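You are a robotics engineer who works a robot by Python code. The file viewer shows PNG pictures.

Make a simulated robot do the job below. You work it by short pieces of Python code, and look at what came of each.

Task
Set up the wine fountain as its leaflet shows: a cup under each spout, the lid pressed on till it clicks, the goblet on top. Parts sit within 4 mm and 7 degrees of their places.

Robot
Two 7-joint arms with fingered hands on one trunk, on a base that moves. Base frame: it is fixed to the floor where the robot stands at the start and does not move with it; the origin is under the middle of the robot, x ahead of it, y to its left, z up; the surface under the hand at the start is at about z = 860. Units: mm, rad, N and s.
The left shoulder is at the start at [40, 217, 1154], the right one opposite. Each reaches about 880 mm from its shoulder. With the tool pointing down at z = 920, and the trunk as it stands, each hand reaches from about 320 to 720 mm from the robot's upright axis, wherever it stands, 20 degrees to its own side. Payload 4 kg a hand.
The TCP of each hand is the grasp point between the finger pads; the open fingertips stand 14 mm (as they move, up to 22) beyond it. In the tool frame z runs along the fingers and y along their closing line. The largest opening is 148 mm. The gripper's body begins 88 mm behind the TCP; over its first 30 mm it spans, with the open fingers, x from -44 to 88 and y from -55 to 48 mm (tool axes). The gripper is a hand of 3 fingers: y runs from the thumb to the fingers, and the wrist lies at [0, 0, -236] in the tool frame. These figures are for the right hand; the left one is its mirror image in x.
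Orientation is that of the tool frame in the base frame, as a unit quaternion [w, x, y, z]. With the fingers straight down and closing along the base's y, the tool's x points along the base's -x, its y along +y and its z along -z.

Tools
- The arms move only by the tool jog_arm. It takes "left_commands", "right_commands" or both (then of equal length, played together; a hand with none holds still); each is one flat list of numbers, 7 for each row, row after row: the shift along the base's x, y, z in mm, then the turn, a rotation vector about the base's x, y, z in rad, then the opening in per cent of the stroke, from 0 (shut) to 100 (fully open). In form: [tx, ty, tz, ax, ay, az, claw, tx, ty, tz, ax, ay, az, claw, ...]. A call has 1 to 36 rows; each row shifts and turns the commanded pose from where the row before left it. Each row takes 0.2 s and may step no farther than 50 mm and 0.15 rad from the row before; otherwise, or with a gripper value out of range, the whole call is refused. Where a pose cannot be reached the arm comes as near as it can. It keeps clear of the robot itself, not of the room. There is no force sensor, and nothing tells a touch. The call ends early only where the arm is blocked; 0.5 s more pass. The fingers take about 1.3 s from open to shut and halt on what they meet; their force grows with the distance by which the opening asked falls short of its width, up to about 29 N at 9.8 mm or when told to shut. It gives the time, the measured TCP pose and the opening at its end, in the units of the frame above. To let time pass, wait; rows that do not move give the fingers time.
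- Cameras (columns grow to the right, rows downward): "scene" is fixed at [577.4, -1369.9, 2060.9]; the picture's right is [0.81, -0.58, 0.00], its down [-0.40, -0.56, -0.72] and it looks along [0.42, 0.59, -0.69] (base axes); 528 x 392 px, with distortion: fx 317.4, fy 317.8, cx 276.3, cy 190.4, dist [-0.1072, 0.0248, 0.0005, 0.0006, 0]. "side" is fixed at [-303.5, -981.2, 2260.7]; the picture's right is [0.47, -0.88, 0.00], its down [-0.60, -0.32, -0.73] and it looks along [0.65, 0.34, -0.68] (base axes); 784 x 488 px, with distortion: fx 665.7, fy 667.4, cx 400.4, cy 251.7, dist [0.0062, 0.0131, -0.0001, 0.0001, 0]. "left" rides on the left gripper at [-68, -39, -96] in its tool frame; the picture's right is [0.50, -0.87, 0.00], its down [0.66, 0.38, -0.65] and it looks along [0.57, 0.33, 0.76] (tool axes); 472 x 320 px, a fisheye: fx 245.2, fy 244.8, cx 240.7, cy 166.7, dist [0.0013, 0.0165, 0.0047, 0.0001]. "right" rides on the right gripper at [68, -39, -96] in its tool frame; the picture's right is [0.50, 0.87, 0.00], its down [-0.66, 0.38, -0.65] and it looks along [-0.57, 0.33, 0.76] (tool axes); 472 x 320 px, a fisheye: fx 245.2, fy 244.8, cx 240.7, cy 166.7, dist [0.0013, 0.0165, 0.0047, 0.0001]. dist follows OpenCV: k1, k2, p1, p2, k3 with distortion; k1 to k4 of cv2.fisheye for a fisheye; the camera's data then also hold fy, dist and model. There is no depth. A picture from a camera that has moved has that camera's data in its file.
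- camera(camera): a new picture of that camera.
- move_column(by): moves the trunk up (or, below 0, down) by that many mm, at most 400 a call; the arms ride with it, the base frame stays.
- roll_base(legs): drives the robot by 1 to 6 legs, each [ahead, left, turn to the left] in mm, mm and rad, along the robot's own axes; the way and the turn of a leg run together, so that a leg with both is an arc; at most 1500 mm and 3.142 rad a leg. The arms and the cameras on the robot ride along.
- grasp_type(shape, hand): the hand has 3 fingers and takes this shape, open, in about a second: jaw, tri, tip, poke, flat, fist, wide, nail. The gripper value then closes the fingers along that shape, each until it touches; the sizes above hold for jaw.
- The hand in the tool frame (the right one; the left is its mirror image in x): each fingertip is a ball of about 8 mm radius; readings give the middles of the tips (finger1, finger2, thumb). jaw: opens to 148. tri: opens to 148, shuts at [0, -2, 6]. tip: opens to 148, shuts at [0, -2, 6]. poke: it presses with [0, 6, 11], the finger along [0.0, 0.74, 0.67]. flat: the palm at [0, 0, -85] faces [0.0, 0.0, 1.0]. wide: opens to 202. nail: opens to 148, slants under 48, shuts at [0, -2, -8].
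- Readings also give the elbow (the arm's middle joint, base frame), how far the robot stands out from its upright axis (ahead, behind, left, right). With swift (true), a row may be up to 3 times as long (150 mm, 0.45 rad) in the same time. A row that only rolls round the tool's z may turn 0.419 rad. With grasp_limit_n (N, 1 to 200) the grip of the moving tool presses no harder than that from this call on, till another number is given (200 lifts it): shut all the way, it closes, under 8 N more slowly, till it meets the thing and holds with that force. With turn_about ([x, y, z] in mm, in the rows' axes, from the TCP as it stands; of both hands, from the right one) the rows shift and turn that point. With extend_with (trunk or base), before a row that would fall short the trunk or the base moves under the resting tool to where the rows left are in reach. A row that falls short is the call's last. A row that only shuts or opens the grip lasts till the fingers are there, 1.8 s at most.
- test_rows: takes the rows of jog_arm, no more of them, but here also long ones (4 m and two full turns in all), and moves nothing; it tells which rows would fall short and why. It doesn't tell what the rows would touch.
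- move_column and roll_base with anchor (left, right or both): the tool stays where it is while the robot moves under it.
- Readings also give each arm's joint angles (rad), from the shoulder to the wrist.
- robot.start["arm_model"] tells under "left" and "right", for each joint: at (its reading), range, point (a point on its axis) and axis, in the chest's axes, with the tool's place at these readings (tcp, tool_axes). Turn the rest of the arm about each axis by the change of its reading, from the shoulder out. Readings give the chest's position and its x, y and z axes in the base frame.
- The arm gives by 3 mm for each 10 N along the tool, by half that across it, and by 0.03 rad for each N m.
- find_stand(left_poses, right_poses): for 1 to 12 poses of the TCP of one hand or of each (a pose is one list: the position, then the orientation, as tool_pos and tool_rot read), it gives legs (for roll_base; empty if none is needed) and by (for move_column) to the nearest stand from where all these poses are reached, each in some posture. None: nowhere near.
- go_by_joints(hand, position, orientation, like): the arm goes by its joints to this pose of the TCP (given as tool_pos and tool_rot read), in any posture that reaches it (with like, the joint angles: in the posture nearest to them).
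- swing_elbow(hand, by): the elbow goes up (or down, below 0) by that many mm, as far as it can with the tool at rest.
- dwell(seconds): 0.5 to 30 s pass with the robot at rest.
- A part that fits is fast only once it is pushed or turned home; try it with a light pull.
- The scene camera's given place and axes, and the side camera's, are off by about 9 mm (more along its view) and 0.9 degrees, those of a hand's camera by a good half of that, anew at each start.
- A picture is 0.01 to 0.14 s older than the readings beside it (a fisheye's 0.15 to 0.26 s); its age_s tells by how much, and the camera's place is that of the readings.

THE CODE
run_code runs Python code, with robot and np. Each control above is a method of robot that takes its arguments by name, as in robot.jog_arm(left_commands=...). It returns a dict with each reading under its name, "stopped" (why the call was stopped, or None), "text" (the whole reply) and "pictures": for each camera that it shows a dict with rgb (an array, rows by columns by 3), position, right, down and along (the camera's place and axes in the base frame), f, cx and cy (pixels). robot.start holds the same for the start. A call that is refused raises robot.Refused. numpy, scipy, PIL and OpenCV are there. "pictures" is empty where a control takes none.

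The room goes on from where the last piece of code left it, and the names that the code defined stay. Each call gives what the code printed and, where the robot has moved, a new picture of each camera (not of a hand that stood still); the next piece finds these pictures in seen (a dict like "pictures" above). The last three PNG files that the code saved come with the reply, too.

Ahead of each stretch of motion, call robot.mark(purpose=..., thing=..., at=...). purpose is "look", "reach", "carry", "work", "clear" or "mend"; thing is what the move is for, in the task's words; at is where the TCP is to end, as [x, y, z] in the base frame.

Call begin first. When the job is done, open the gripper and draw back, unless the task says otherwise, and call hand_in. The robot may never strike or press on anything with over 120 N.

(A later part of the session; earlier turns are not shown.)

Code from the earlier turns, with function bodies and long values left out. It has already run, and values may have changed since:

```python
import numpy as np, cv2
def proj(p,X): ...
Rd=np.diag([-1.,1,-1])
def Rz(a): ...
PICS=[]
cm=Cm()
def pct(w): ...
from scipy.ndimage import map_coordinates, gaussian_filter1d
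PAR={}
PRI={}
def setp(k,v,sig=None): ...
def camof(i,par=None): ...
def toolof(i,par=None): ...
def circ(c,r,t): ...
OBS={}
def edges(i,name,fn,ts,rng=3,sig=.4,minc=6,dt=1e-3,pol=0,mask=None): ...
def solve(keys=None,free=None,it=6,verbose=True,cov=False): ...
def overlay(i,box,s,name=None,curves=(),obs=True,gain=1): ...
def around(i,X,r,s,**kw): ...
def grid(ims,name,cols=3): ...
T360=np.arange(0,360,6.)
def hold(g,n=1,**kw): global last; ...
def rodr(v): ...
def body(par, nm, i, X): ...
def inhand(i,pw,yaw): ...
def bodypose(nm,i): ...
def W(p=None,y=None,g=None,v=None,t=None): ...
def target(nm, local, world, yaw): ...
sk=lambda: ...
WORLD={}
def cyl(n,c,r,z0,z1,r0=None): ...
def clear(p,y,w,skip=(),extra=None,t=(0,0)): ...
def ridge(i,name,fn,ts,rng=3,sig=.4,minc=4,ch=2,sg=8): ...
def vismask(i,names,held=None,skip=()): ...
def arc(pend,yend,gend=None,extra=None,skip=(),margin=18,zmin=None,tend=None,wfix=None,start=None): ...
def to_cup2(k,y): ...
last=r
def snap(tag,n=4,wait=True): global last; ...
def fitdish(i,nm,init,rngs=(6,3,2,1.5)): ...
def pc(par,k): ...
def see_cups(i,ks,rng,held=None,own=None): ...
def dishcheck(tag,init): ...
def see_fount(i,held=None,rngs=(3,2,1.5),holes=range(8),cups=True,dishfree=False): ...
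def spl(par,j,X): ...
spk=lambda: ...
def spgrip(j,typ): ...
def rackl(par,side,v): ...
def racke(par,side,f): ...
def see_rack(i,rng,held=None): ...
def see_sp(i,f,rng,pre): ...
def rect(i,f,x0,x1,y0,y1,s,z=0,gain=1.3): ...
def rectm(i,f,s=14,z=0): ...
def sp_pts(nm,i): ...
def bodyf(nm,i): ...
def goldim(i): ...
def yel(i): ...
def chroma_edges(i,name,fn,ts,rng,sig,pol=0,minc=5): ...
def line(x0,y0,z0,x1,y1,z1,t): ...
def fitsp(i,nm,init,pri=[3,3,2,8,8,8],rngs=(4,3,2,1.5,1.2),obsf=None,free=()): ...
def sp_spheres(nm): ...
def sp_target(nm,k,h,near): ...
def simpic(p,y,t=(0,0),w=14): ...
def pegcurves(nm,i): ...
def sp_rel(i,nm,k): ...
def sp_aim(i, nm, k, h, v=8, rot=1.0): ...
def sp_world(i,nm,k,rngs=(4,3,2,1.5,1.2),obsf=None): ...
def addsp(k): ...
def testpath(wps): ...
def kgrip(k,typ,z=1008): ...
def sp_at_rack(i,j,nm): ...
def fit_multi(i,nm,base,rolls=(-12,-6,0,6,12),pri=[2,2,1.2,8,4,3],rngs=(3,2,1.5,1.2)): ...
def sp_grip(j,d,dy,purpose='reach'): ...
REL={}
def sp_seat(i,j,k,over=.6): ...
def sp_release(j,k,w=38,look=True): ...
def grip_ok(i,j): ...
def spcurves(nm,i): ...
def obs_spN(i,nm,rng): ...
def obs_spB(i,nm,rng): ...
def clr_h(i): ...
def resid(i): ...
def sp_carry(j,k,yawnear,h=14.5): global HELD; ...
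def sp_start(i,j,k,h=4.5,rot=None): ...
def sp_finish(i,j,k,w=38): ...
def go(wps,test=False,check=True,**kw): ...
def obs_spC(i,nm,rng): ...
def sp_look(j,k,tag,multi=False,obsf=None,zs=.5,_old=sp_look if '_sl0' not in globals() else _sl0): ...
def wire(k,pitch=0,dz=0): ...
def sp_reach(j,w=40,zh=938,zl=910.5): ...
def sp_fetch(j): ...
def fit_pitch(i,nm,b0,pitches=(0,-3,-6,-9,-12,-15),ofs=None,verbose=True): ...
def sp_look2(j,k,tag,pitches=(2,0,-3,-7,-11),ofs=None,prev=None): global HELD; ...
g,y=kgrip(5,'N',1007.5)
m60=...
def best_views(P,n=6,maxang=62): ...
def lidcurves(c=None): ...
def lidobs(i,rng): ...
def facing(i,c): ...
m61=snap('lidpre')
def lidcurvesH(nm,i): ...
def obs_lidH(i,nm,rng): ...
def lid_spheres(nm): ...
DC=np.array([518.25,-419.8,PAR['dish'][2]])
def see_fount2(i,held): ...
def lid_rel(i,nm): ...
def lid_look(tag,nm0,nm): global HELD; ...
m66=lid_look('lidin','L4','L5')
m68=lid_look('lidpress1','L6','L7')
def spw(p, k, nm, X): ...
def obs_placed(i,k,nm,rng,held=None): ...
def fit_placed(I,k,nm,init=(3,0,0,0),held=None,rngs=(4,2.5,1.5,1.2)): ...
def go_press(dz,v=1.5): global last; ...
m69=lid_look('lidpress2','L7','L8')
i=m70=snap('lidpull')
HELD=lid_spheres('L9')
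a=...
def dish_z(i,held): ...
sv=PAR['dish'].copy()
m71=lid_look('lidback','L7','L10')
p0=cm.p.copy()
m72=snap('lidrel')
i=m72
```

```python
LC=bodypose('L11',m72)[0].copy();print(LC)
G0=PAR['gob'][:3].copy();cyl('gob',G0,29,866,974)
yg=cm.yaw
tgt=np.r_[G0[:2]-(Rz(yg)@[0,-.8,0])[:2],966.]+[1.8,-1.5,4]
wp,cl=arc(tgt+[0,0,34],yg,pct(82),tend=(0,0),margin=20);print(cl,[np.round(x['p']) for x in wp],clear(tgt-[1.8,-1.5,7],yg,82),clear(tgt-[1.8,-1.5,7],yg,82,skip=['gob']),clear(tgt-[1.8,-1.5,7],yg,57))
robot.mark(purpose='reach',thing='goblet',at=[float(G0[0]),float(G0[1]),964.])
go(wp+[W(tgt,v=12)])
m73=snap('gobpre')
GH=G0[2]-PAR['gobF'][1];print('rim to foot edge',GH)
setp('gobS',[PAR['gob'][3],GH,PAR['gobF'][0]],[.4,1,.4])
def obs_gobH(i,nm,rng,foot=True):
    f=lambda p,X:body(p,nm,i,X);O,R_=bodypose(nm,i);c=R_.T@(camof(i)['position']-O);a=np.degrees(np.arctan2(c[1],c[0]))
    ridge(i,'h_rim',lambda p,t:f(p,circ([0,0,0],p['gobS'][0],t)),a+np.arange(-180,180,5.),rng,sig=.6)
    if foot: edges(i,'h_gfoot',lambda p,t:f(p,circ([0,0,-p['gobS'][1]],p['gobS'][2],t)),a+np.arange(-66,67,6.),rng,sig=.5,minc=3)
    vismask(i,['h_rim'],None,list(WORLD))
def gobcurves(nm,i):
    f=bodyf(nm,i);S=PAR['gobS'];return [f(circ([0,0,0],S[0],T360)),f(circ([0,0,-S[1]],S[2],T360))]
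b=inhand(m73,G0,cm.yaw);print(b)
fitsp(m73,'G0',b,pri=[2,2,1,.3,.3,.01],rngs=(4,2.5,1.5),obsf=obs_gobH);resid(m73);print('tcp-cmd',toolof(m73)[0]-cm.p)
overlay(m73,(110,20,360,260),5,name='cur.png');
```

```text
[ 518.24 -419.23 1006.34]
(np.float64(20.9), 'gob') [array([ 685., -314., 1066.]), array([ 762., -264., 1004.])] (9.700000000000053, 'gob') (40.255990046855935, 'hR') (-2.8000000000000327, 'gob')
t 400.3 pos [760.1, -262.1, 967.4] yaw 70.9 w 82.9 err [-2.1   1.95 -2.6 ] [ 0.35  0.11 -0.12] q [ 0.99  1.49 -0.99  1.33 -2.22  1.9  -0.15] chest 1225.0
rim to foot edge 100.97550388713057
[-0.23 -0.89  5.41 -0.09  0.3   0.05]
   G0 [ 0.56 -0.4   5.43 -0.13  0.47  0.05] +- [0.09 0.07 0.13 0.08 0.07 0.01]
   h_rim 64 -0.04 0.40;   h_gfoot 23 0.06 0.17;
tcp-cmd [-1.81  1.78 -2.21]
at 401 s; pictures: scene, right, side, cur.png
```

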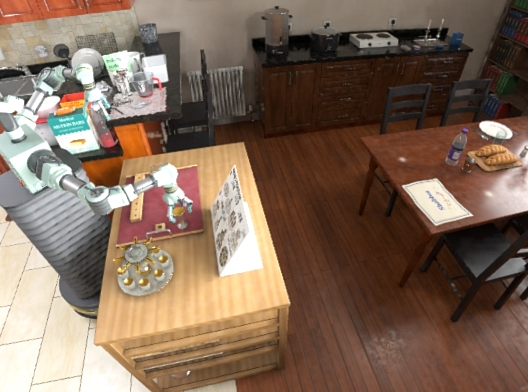

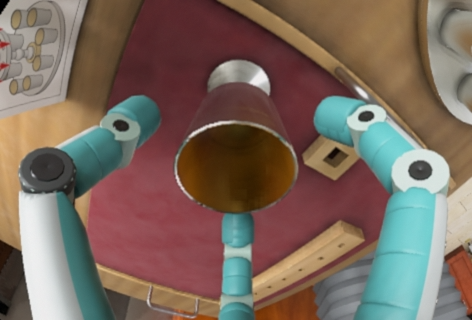

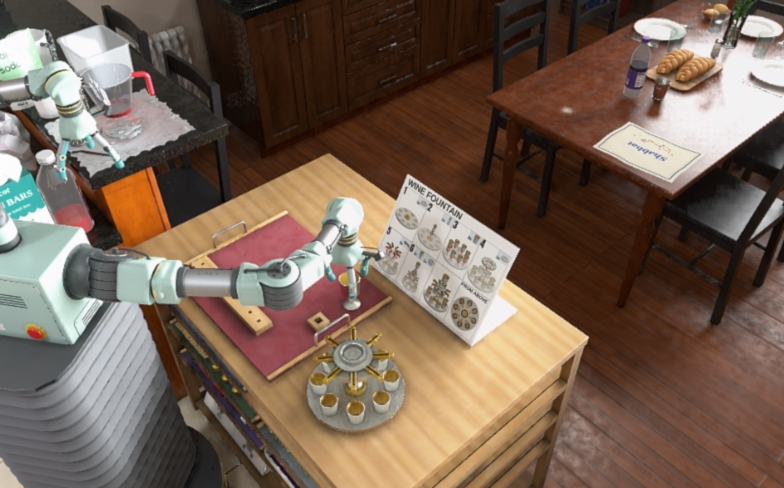

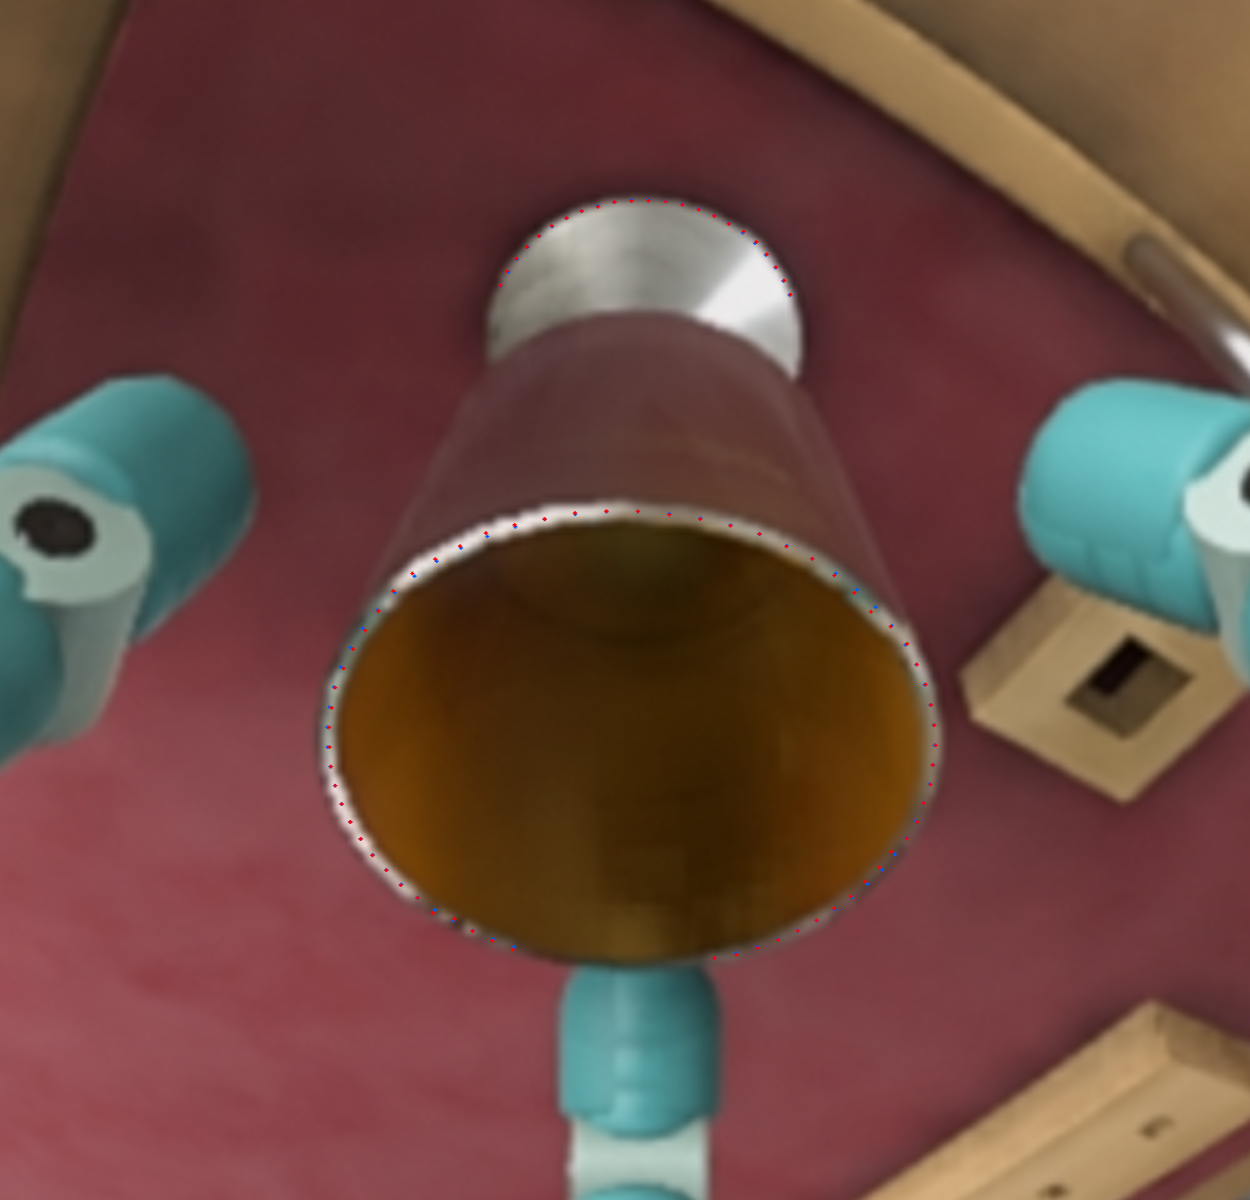

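```python
def obs_gobH(i,nm,rng,foot=True):
    f=lambda p,X:body(p,nm,i,X);O,R_=bodypose(nm,i);c=R_.T@(camof(i)['position']-O);a=np.degrees(np.arctan2(c[1],c[0]))
    ridge(i,'h_rim',lambda p,t:f(p,circ([0,0,0],p['gobS'][0],t)),a+np.arange(-180,180,5.),rng,sig=.6)
    if foot: edges(i,'h_gfoot',lambda p,t:f(p,circ([0,0,-p['gobS'][1]],p['gobS'][2],t)),a+np.arange(-96,97,6.),rng,sig=.5,minc=3)
    vismask(i,['h_rim'],None,list(WORLD))
robot.mark(purpose='reach',thing='goblet',at=[float(x) for x in last['right_tool_pos']])
hold(0,n=2,grasp_limit_n=12)
assert 45<last['right_gripper_width']<62
SVG=WORLD.pop('gob')
robot.mark(purpose='carry',thing='goblet',at=[float(LC[0]),float(LC[1]),1104.])
r=go([W(cm.p+[0,0,8],v=4),W(cm.p+[0,0,30],v=11)],ease=False)
m74=snap('goblift');print(PICS[m74]['w'],PICS[m74]['tips'].tolist())
fitsp(m74,'G1',PAR['G0'],pri=[2,2,2,3,3,.01],rngs=(5,3,2,1.5),obsf=obs_gobH);resid(m74)
overlay(m74,(110,20,360,260),4,name='cur.png');
```

```text
t 402.7 stop None pos [759.9, -262.4, 966.9] yaw,ty,tx [70.88 -0.05  0.32] w 49.3 q [0.988, 1.494, -0.988, 1.328, -2.215, 1.892, -0.148] chest [220.7, 256.9, 1225.0]
   tips [[28.6, 17.2, 5.4], [-27.2, 16.1, 5.6], [-0.7, -31.2, 6.2]] (array([1.01, 0.83]), np.float64(32.07812012920433), np.float64(5.733333333333333))
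t 403.9 pos [759.3, -262.0, 996.9] yaw 70.9 w 49.3 err [-2.9   2.05 -3.1 ] [ 0.32 -0.05 -0.02] q [ 1.06  1.5  -0.96  1.33 -2.3   2.02 -0.21] chest 1225.0
49.3 [[28.3, 17.5, 5.8], [-28.2, 15.7, 5.9], [-0.7, -31.2, 6.2]]
   G1 [ 0.08  0.39  6.12 -0.13  0.15  0.05] +- [0.11 0.09 0.14 0.07 0.08 0.01]
   h_rim 49 -0.04 0.42;   h_gfoot 33 0.11 0.23;
at 404 s; pictures: scene, right, side, cur.png
```

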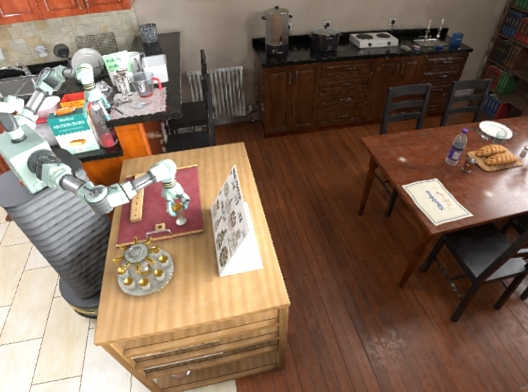

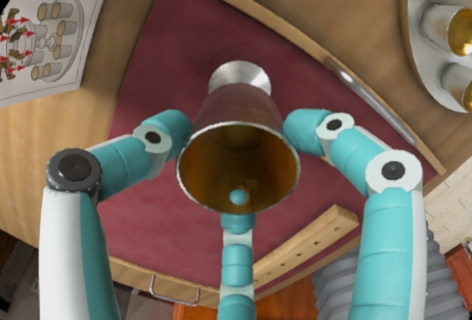

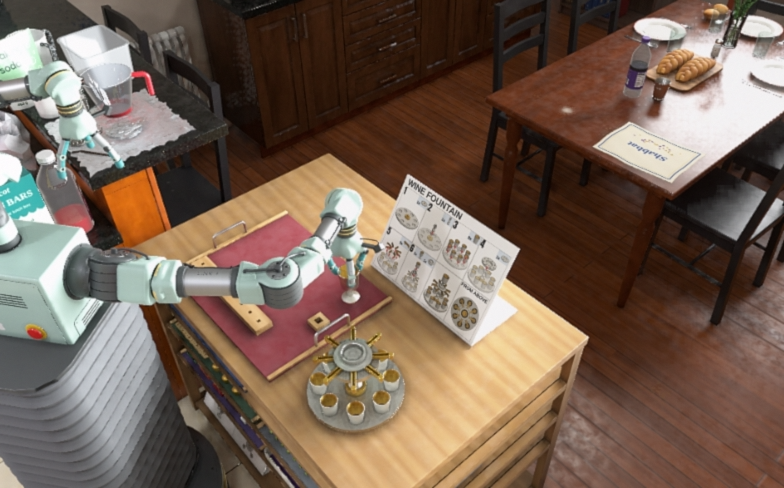

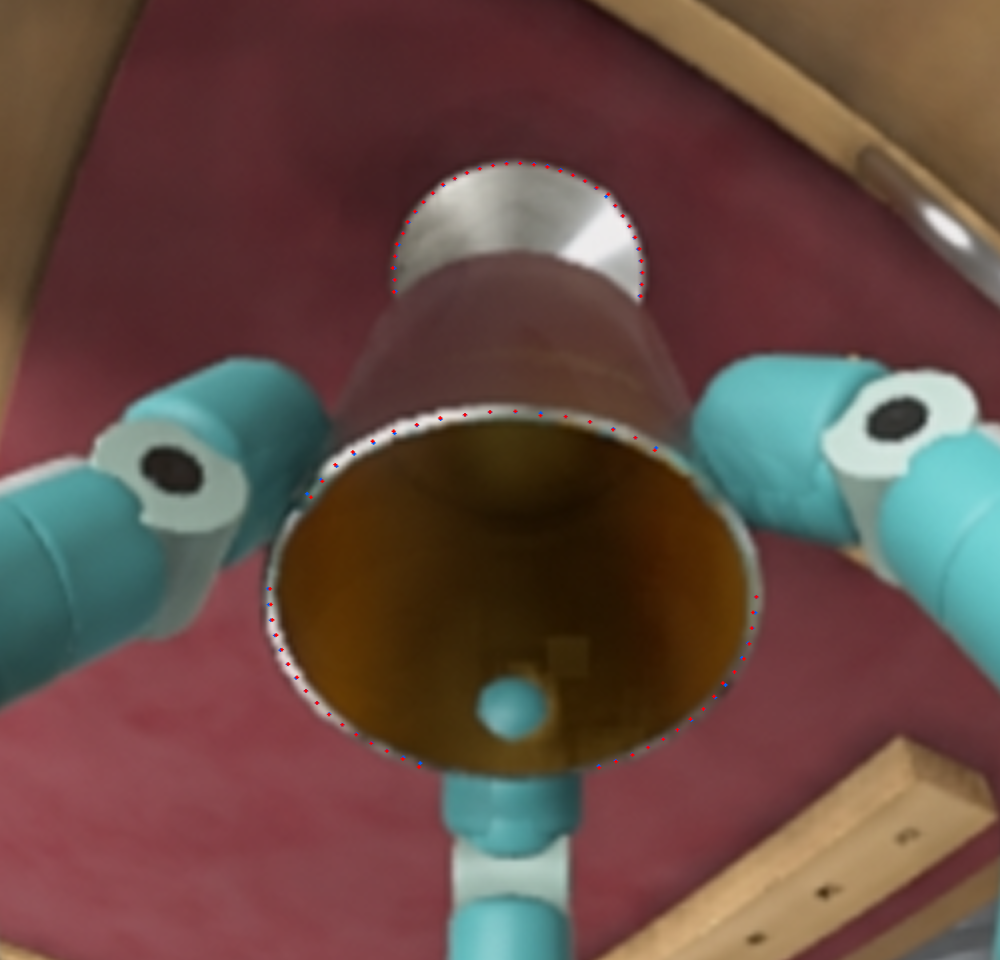

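```python
def gob_spheres(nm):
    b=PAR[nm];X=[[0,0,z,r] for z,r in ((-10,29),(-25,28),(-40,26),(-55,22),(-72,9),(-85,9))]+[[20*np.cos(a),20*np.sin(a),-99,5.5] for a in np.arange(0,6.28,.4)]+[[0,0,-97,7]]+[[11*np.cos(a),11*np.sin(a),-98,6] for a in np.arange(0,6.28,.8)]
    X=np.array(X,float);return np.c_[(b[:3]+X[:,:3]@rodr([b[3],b[4],0]).T)@Rd,X[:,3]]
HELD=gob_spheres('G1');FB=[0,0,-103.2]
p,y,t=target('G1',FB,LC+[0,0,12+6],cm.yaw+PAR['G1'][5]);p=p+[1.8,-1.5,3.2];print(p,y,t)
wp,cl=arc(p+[0,0,20],y,0,extra=HELD,tend=t,wfix=50,margin=22);print(cl,[np.round(x['p']) for x in wp])
robot.mark(purpose='carry',thing='goblet',at=[float(LC[0]),float(LC[1]),1104.])
go(wp+[W(p,v=7)],vmax=36)
setp('lidW',LC,[.5,.5,.4])
def gob_look(tag,nm0,nm,foot=True):
    global HELD
    i=snap(tag);print('   w',PICS[i]['w'],PICS[i]['tips'].tolist(),'raw',PICS[i]['tp'])
    fitsp(i,nm,PAR[nm0],pri=[1.5,1.5,1,1,1,.01],rngs=(2,1.5,1.2),obsf=lambda i,nm,r:obs_gobH(i,nm,r,foot));HELD=gob_spheres(nm)
    PRI['n%d'%i]=(np.zeros(6),np.array([1.,1.,1,.2,.2,.15]));see_fount2(i,HELD)
    for rng in (2,1.3):
        edges(i,'LWfl',lambda p,t:circ(p['lidW'],p['lidD'][0],t),np.arange(0,360,4.),rng,sig=.5,minc=3)
        edges(i,'LWout',lambda p,t:circ(p['lidW']+[0,0,p['lidR'][2]],p['lidR'][0],t),np.arange(0,360,5.),min(rng,1.2),sig=.8,minc=3)
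        vismask(i,['LW'],HELD,['lid','lid2','dish']+['k%d'%k for k in range(8)])
        solve([k for k in sk() if k[0]==i],['n%d'%i],verbose=False,it=4)
    O,R_=bodypose(nm,i);fb=O+R_@FB-LC;REL[i]=fb
    print('   foot bottom rel. lid floor',fb,'tilt',np.degrees(R_[:2,2]),'tcp-cmd',toolof(i)[0]-cm.p,'n',PAR['n%d'%i])
    overlay(i,(150,0,330,150),8,name='cur.png',curves=[circ(LC+[0,0,12],PAR['lidR'][1],T360)]);return i
m75=gob_look('gobover','G1','G2')
```

```text
[ 520.37 -420.91 1124.61] 70.8999951623254 [ 0.13 -0.15]
(np.float64(26.7), 'lid2') [array([ 665., -327., 1145.]), array([ 520., -421., 1145.])]
t 407.8 pos [518.5, -420.2, 1122.0] yaw 70.9 w 49.3 err [-1.87  0.71 -2.61] [ 0.13 -0.13 -0.02] q [ 1.21  2.11 -1.07  1.38 -2.22  2.23 -0.83] chest 1222.8
   w 49.3 [[28.5, 15.9, 6.3], [-28.2, 15.7, 5.9], [-0.7, -31.2, 6.2]] raw [ 518.74 -420.58 1121.63]
   G2 [ 0.11  0.18  6.28 -0.25  0.74  0.05] +- [0.1  0.09 0.14 0.07 0.07 0.01]
   foot bottom rel. lid floor [ 1.01 -0.86 18.21] tilt [-0.02  0.51] tcp-cmd [-1.03  1.61 -3.16] n [ 0.61  1.28 -0.18 -0.03  0.05 -0.18]
at 408 s; pictures: scene, right, side, cur.png
```

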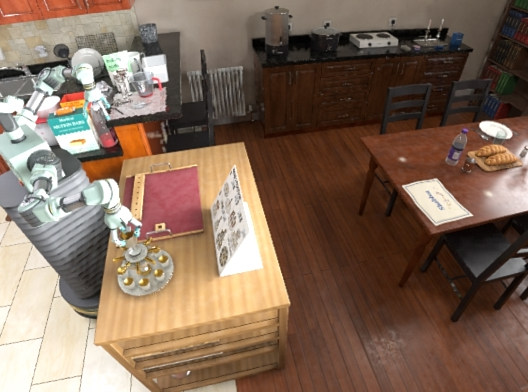

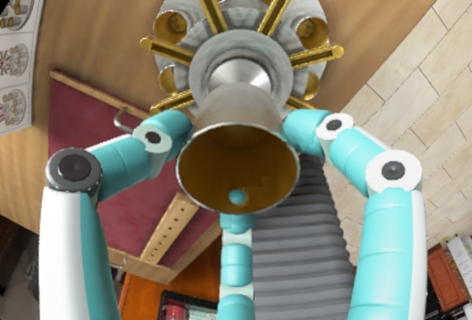

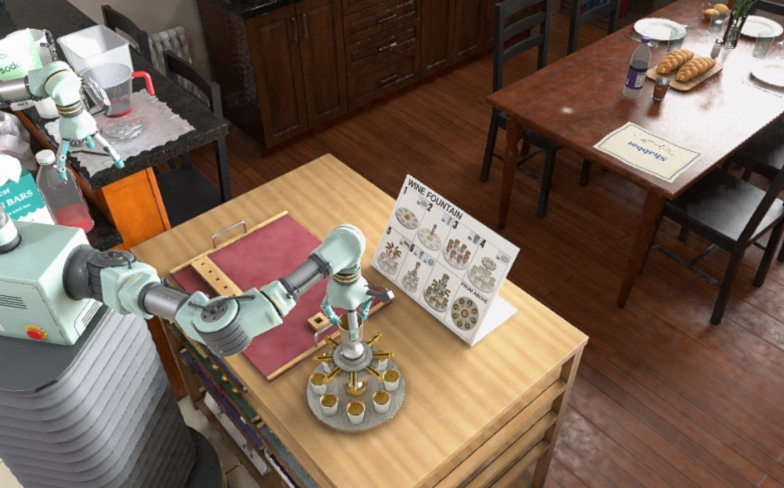

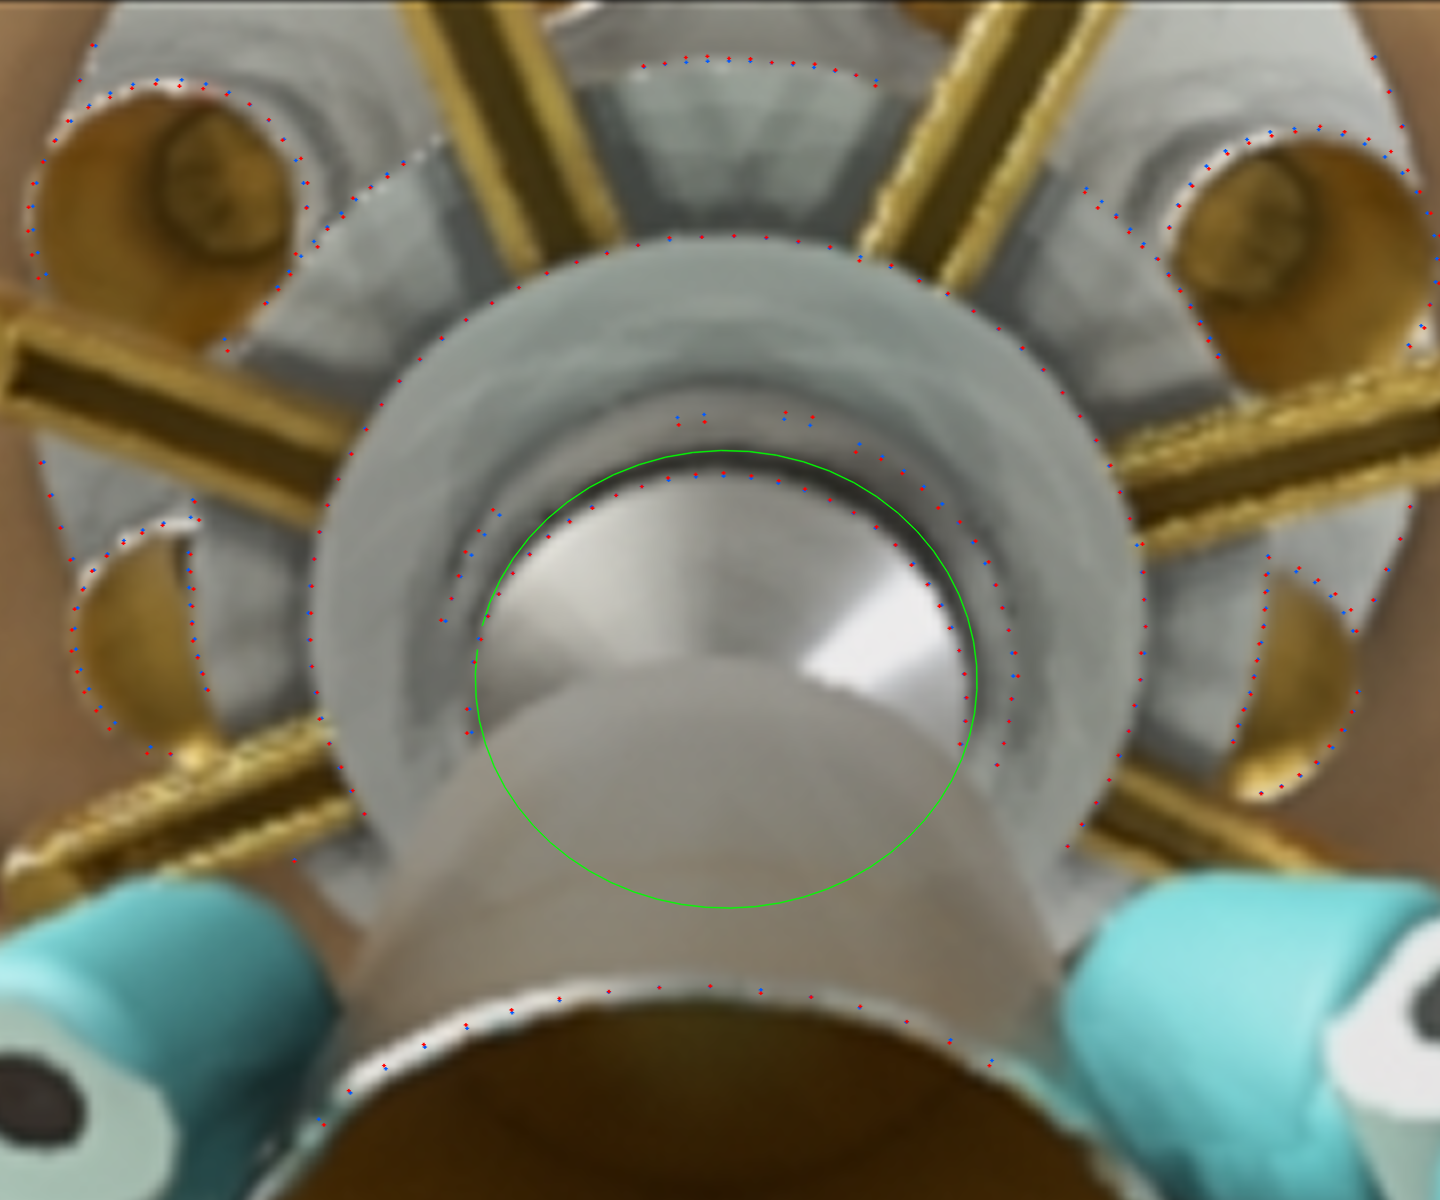

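```python
fb=REL[m75];p1=cm.p+[-.75*fb[0],-.75*fb[1],-3.5];p2=p1-[0,0,8]
robot.mark(purpose='carry',thing='goblet',at=[float(LC[0]),float(LC[1]),1104.])
go([W(p1,v=2),W(p2,v=2.2)],ease=False)
m76=gob_look('gobin','G2','G3')
```

```text
t 410.0 pos [517.1, -419.0, 1109.2] yaw 70.9 w 49.3 err [-2.52  1.27 -3.91] [ 0.13 -0.13 -0.02] q [ 1.25  2.11 -1.11  1.4  -2.21  2.21 -0.8 ] chest 1222.8
   w 49.3 [[29.5, 15.3, 5.9], [-26.9, 15.6, 6.8], [-0.3, -31.9, 5.9]] raw [ 517.63 -419.68 1109.73]
   G3 [-0.15  0.18  6.53 -0.86  0.76  0.05] +- [0.11 0.09 0.14 0.09 0.08 0.01]
   foot bottom rel. lid floor [ 1.22 -0.59  6.76] tilt [-0.64  0.82] tcp-cmd [-1.09  2.02 -3.36] n [ 0.89  1.43  0.02 -0.11 -0.03 -0.15]
at 410 s; pictures: scene, right, side, cur.png
```

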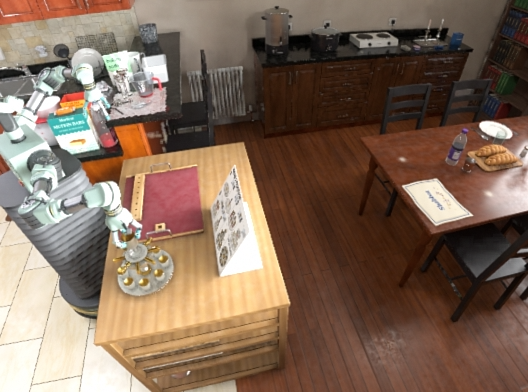

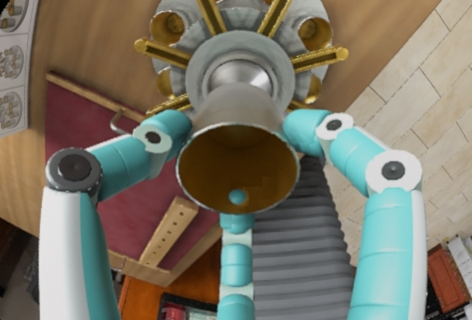

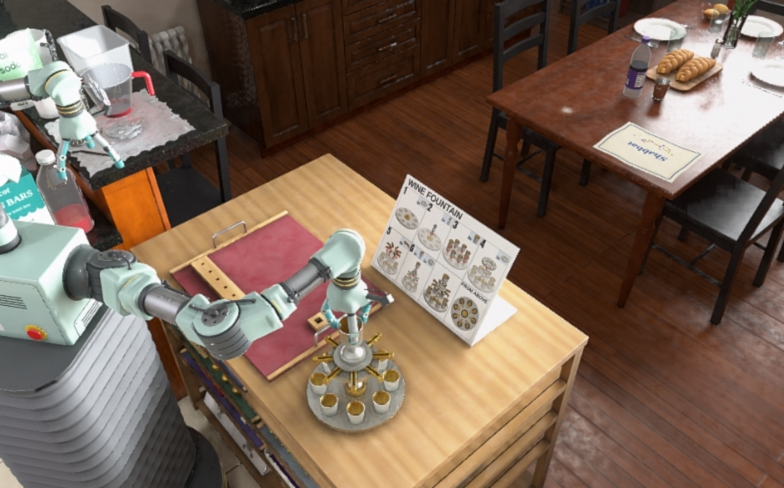

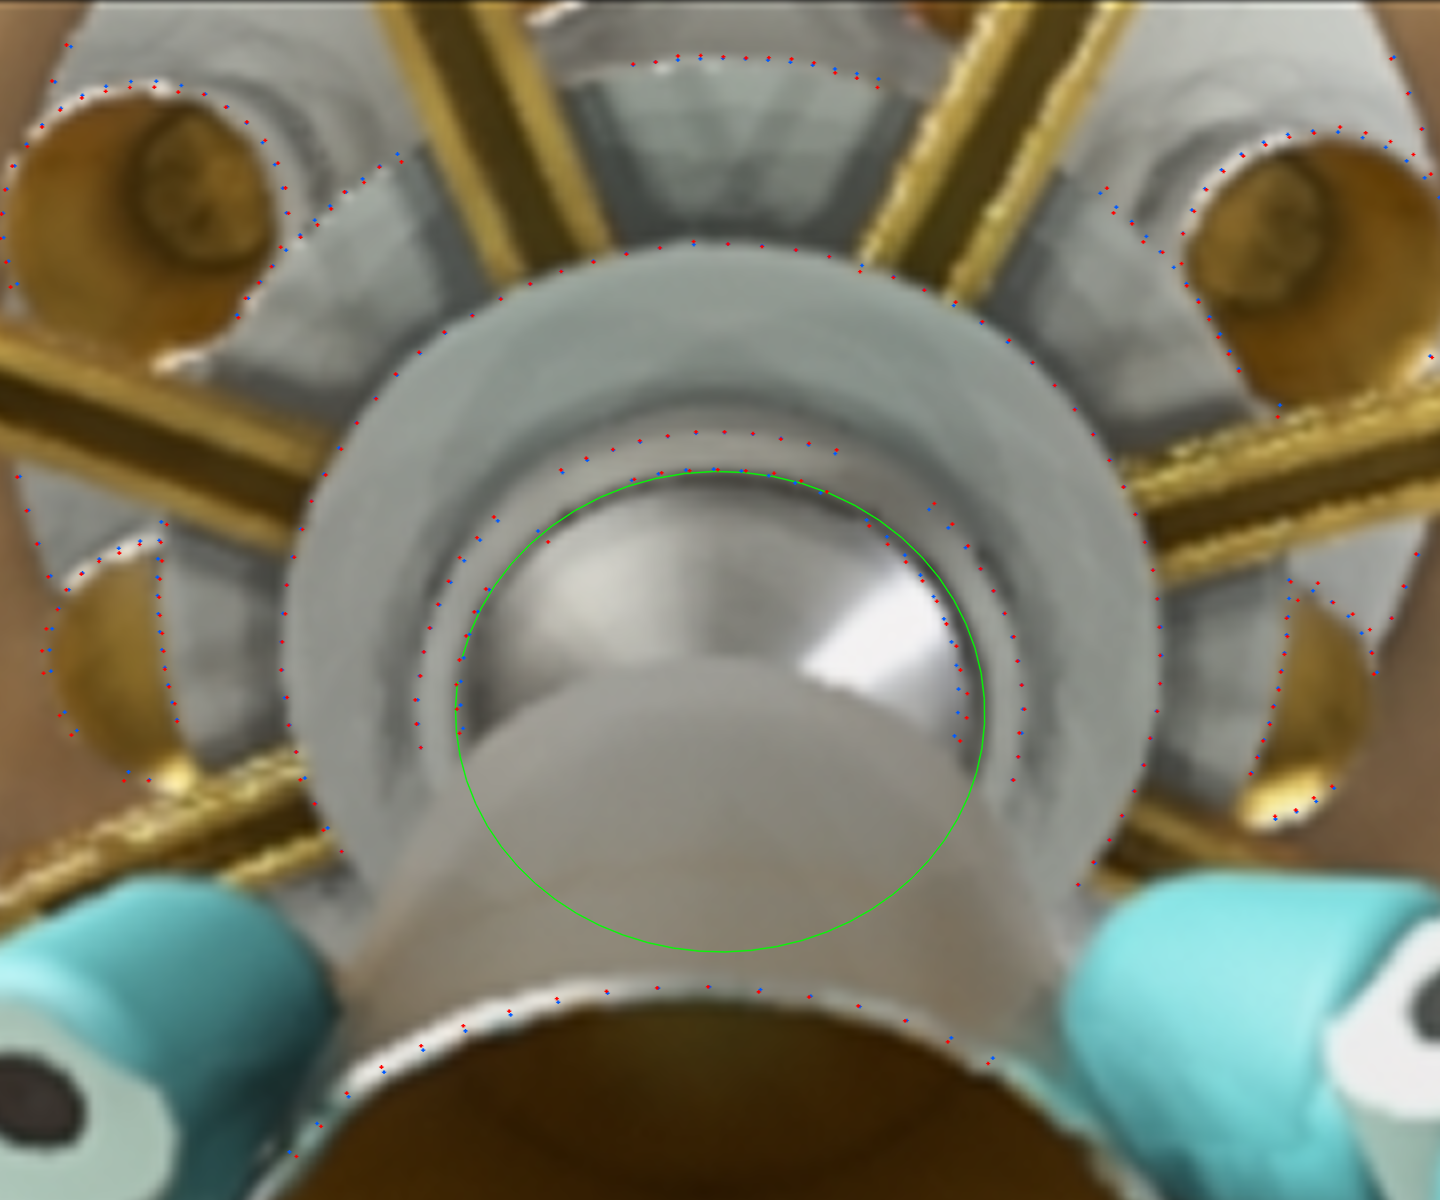

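```python
robot.mark(purpose='carry',thing='goblet',at=[float(LC[0]),float(LC[1]),1103.])
go([W(cm.p+[0,0,-8.3],v=2)],ease=False)
PAR['G3']=PAR['G2'].copy()
m77=gob_look('gobseat','G3','G4',foot=False)
```

```text
t 411.7 pos [518.0, -419.3, 1106.0] yaw 70.9 w 49.6 err [-1.62  0.97  1.19] [ 0.11 -0.29 -0.12] q [ 1.26  2.11 -1.13  1.4  -2.21  2.19 -0.79] chest 1223.2
   w 49.6 [[29.1, 15.8, 5.0], [-26.9, 15.6, 6.8], [-0.3, -31.9, 5.9]] raw [ 518.29 -419.67 1105.86]
   G4 [0.47 0.13 6.51 0.48 0.18 0.05] +- [0.18 0.11 0.22 0.31 0.3  0.01]
   foot bottom rel. lid floor [-0.43  1.67  2.34] tilt [ 0.27 -0.13] tcp-cmd [-1.32  2.    0.56] n [ 0.01  1.41 -0.49 -0.1   0.02 -0.05]
at 412 s; pictures: scene, right, side, cur.png
```

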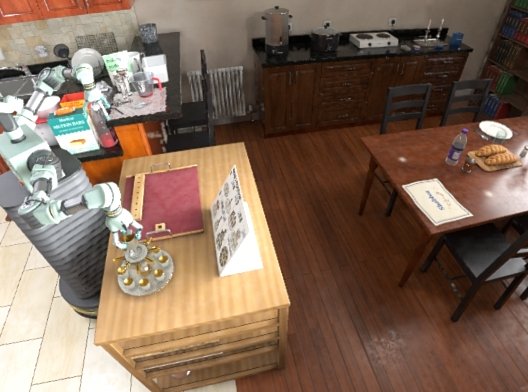

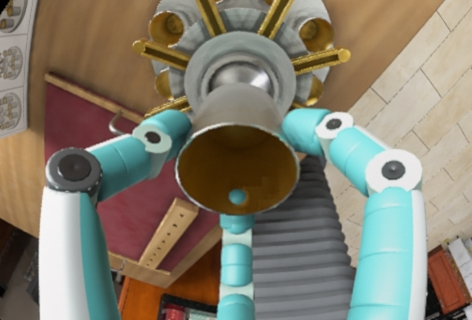

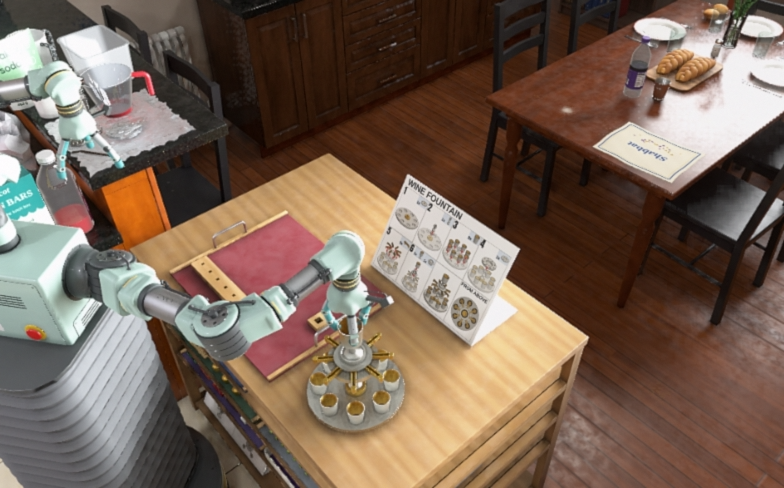

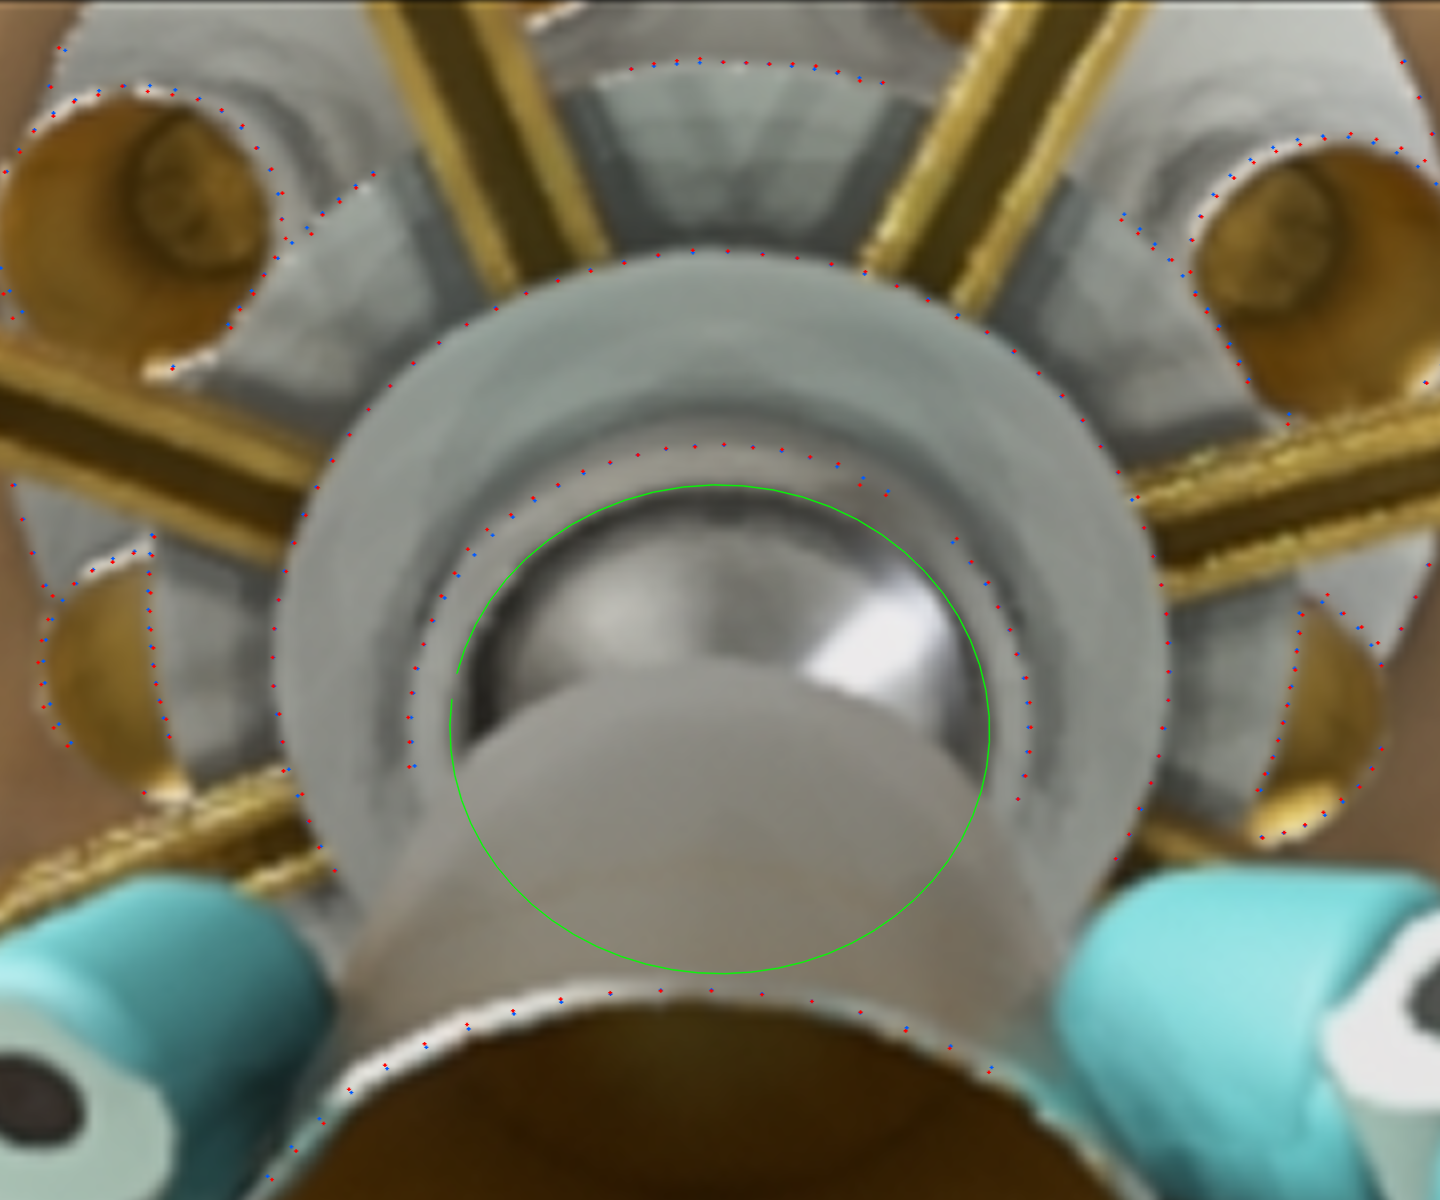

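```python
ims=[]
import matplotlib
for i,nm in ((m61,'L0'),(m72,'L11')):
    f=bodyf(nm,i);O,R_=bodypose(nm,i);c=R_.T@(camof(i)['position']-O);a=np.degrees(np.arctan2(c[1],c[0]))
    g=PICS[i]['rgb'].astype(float).mean(2);zs=np.arange(-5,12.1,.5);prof=[]
    for z in zs:
        u=proj(camof(i),f(circ([0,0,z],25.6,a+np.arange(140,221,4.))));prof.append(map_coordinates(g,[u[:,1],u[:,0]],order=1).mean())
    print(i,'darkest at z',zs[np.argmin(prof)],np.round(prof[4:24]).astype(int).tolist())
    ims.append(around(i,f([0,0,6]),62,7,obs=False,gain=1.3,curves=[f(circ([0,0,z],25.6,a+np.arange(120,241,4.))) for z in (0,2)]))
# the same test on the dish's recess, whose depth the lid's plug showed to be 10 mm
i=m60;a=facing(i,DC);g=PICS[i]['rgb'].astype(float).mean(2);zs=np.arange(-16,0,.5)
prof=[map_coordinates(g,proj(camof(i),circ(DC+[0,0,z],30.4,a+np.arange(140,221,4.)))[:,::-1].T,order=1).mean() for z in zs];print('dish darkest',zs[np.argmin(prof)])
grid(ims,'cur.png',2)
```

```text
Traceback (most recent call last):
  File "code170", line 2, in <module>
    import matplotlib
ModuleNotFoundError: No module named 'matplotlib'
at 412 s; pictures: none, as the robot has not moved
```

```python
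ims=[]
for i,nm in ((m61,'L0'),(m72,'L11')):
    f=bodyf(nm,i);O,R_=bodypose(nm,i);c=R_.T@(camof(i)['position']-O);a=np.degrees(np.arctan2(c[1],c[0]))
    g=PICS[i]['rgb'].astype(float).mean(2);zs=np.arange(-5,12.1,.5);prof=[]
    for z in zs:
        u=proj(camof(i),f(circ([0,0,z],25.6,a+np.arange(140,221,4.))));prof.append(map_coordinates(g,[u[:,1],u[:,0]],order=1).mean())
    print(i,'darkest at z',zs[np.argmin(prof)],np.round(prof[4:24]).astype(int).tolist())
    ims.append(around(i,f([0,0,6]),62,7,obs=False,gain=1.3,curves=[f(circ([0,0,z],25.6,a+np.arange(120,241,4.))) for z in (0,2)]))
i=m60;a=facing(i,DC);g=PICS[i]['rgb'].astype(float).mean(2);zs=np.arange(-16,0,.5)
prof=[map_coordinates(g,proj(camof(i),circ(DC+[0,0,z],30.4,a+np.arange(140,221,4.)))[:,::-1].T,order=1).mean() for z in zs];print('dish darkest',zs[np.argmin(prof)])
grid(ims,'cur.png',2)
```

```text
133 darkest at z 1.0 [96, 91, 86, 82, 78, 76, 74, 73, 73, 74, 76, 78, 81, 84, 87, 89, 91, 93, 93, 94]
144 darkest at z 1.0 [85, 81, 77, 74, 71, 69, 68, 67, 67, 68, 69, 70, 71, 73, 75, 77, 79, 80, 81, 82]
dish darkest -11.0
at 412 s; pictures: cur.png
```

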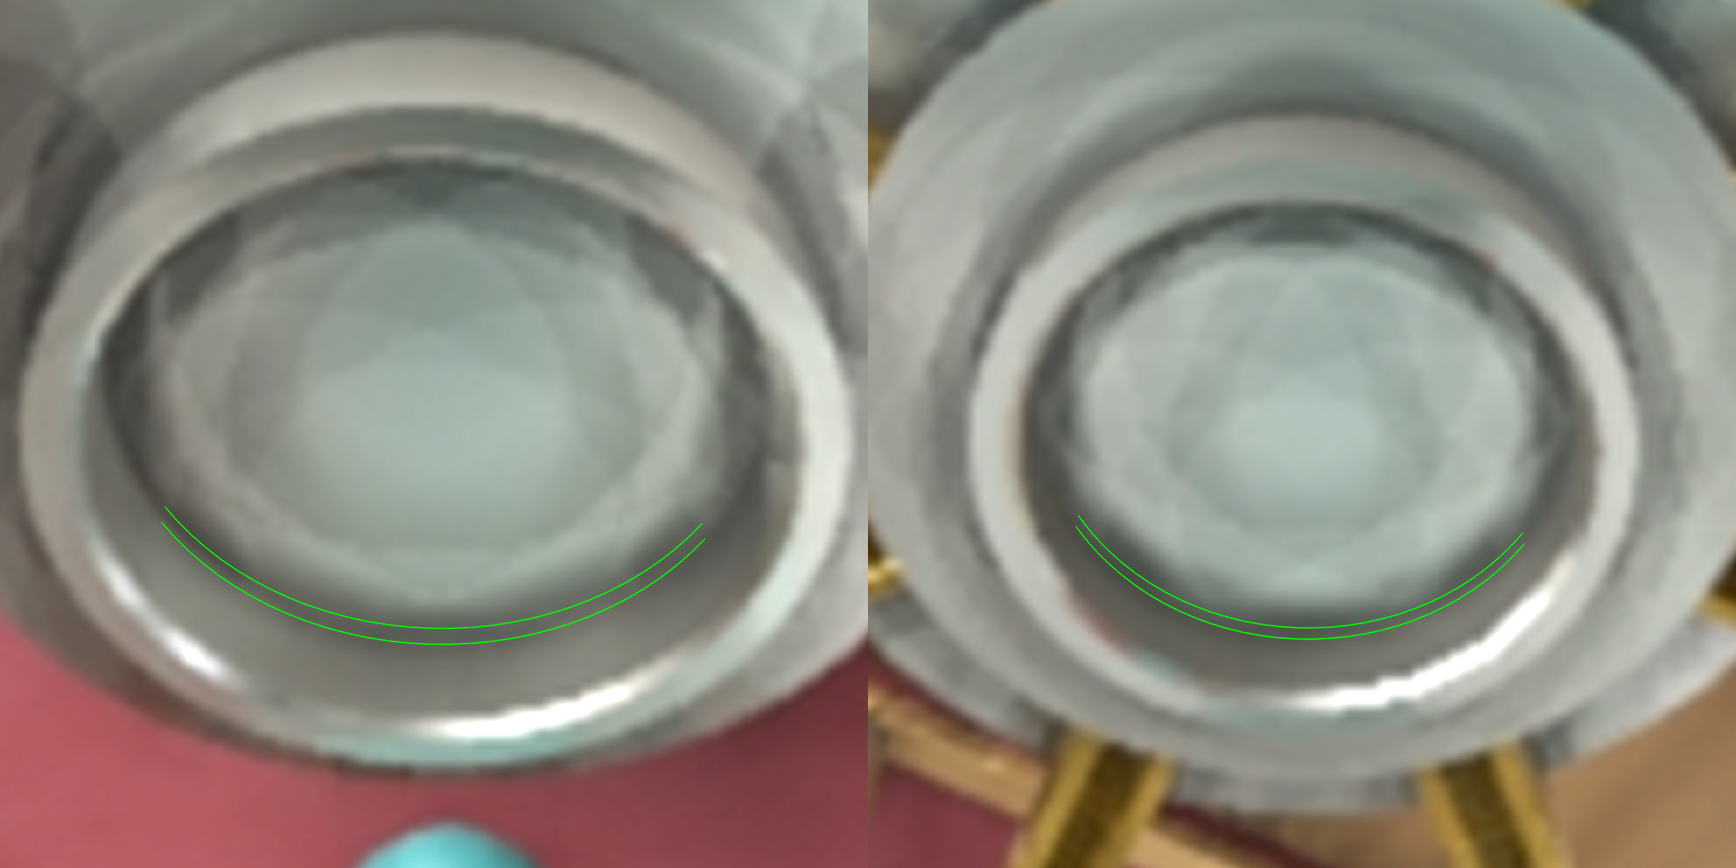

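```python
p0=cm.p.copy()
robot.mark(purpose='clear',thing='goblet',at=[float(LC[0]),float(LC[1]),1160.])
go([W(p0+[0,0,3.2],v=1.6),W(p0+[0,0,3.8],g=pct(54),v=.6),W(p0+[0,0,4.6],g=pct(80),v=.3),W(p0+[0,0,58],g=pct(86),v=15)],ease=False)
m78=gob_i=snap('gobrel');i=m78
init=inhand(i,LC+[0,0,2+103.2],cm.yaw)
fitsp(i,'G5',init,pri=[2,2,1.5,1.5,1.5,.01],rngs=(3,2,1.3),obsf=lambda i,nm,r:obs_gobH(i,nm,r,False));HELD=gob_spheres('G5')
PRI['n%d'%i]=(np.zeros(6),np.array([1.,1.,1,.2,.2,.15]));see_fount2(i,HELD)
for rng in (2,1.3):
    edges(i,'LWfl',lambda p,t:circ(p['lidW'],p['lidD'][0],t),np.arange(0,360,4.),rng,sig=.5,minc=3);vismask(i,['LW'],HELD,['lid','lid2','dish']+['k%d'%k for k in range(8)])
    solve([k for k in sk() if k[0]==i],['n%d'%i],verbose=False,it=4)
O,R_=bodypose('G5',i);print('rim centre rel. lid',O-LC,'tilt',np.degrees(R_[:2,2]))
overlay(i,(120,0,350,200),6,name='cur.png',curves=sum([wire(k,0)[:1] for k in range(8)],[]));
```

```text
t 415.7 pos [516.3, -419.7, 1159.0] yaw 70.9 w 85.6 err [-3.32  0.57 -3.81] [ 0.07 -0.04 -0.02] q [ 1.08  2.12 -0.94  1.32 -2.22  2.31 -0.91] chest 1224.1
   G5 [  0.26  -0.71 -46.87  -0.12   0.43   0.09] +- [0.19 0.11 0.4  0.51 0.5  0.01]
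rim centre rel. lid [  0.29   0.66 105.58] tilt [-0.02  0.11]
at 416 s; pictures: scene, right, side, cur.png
```

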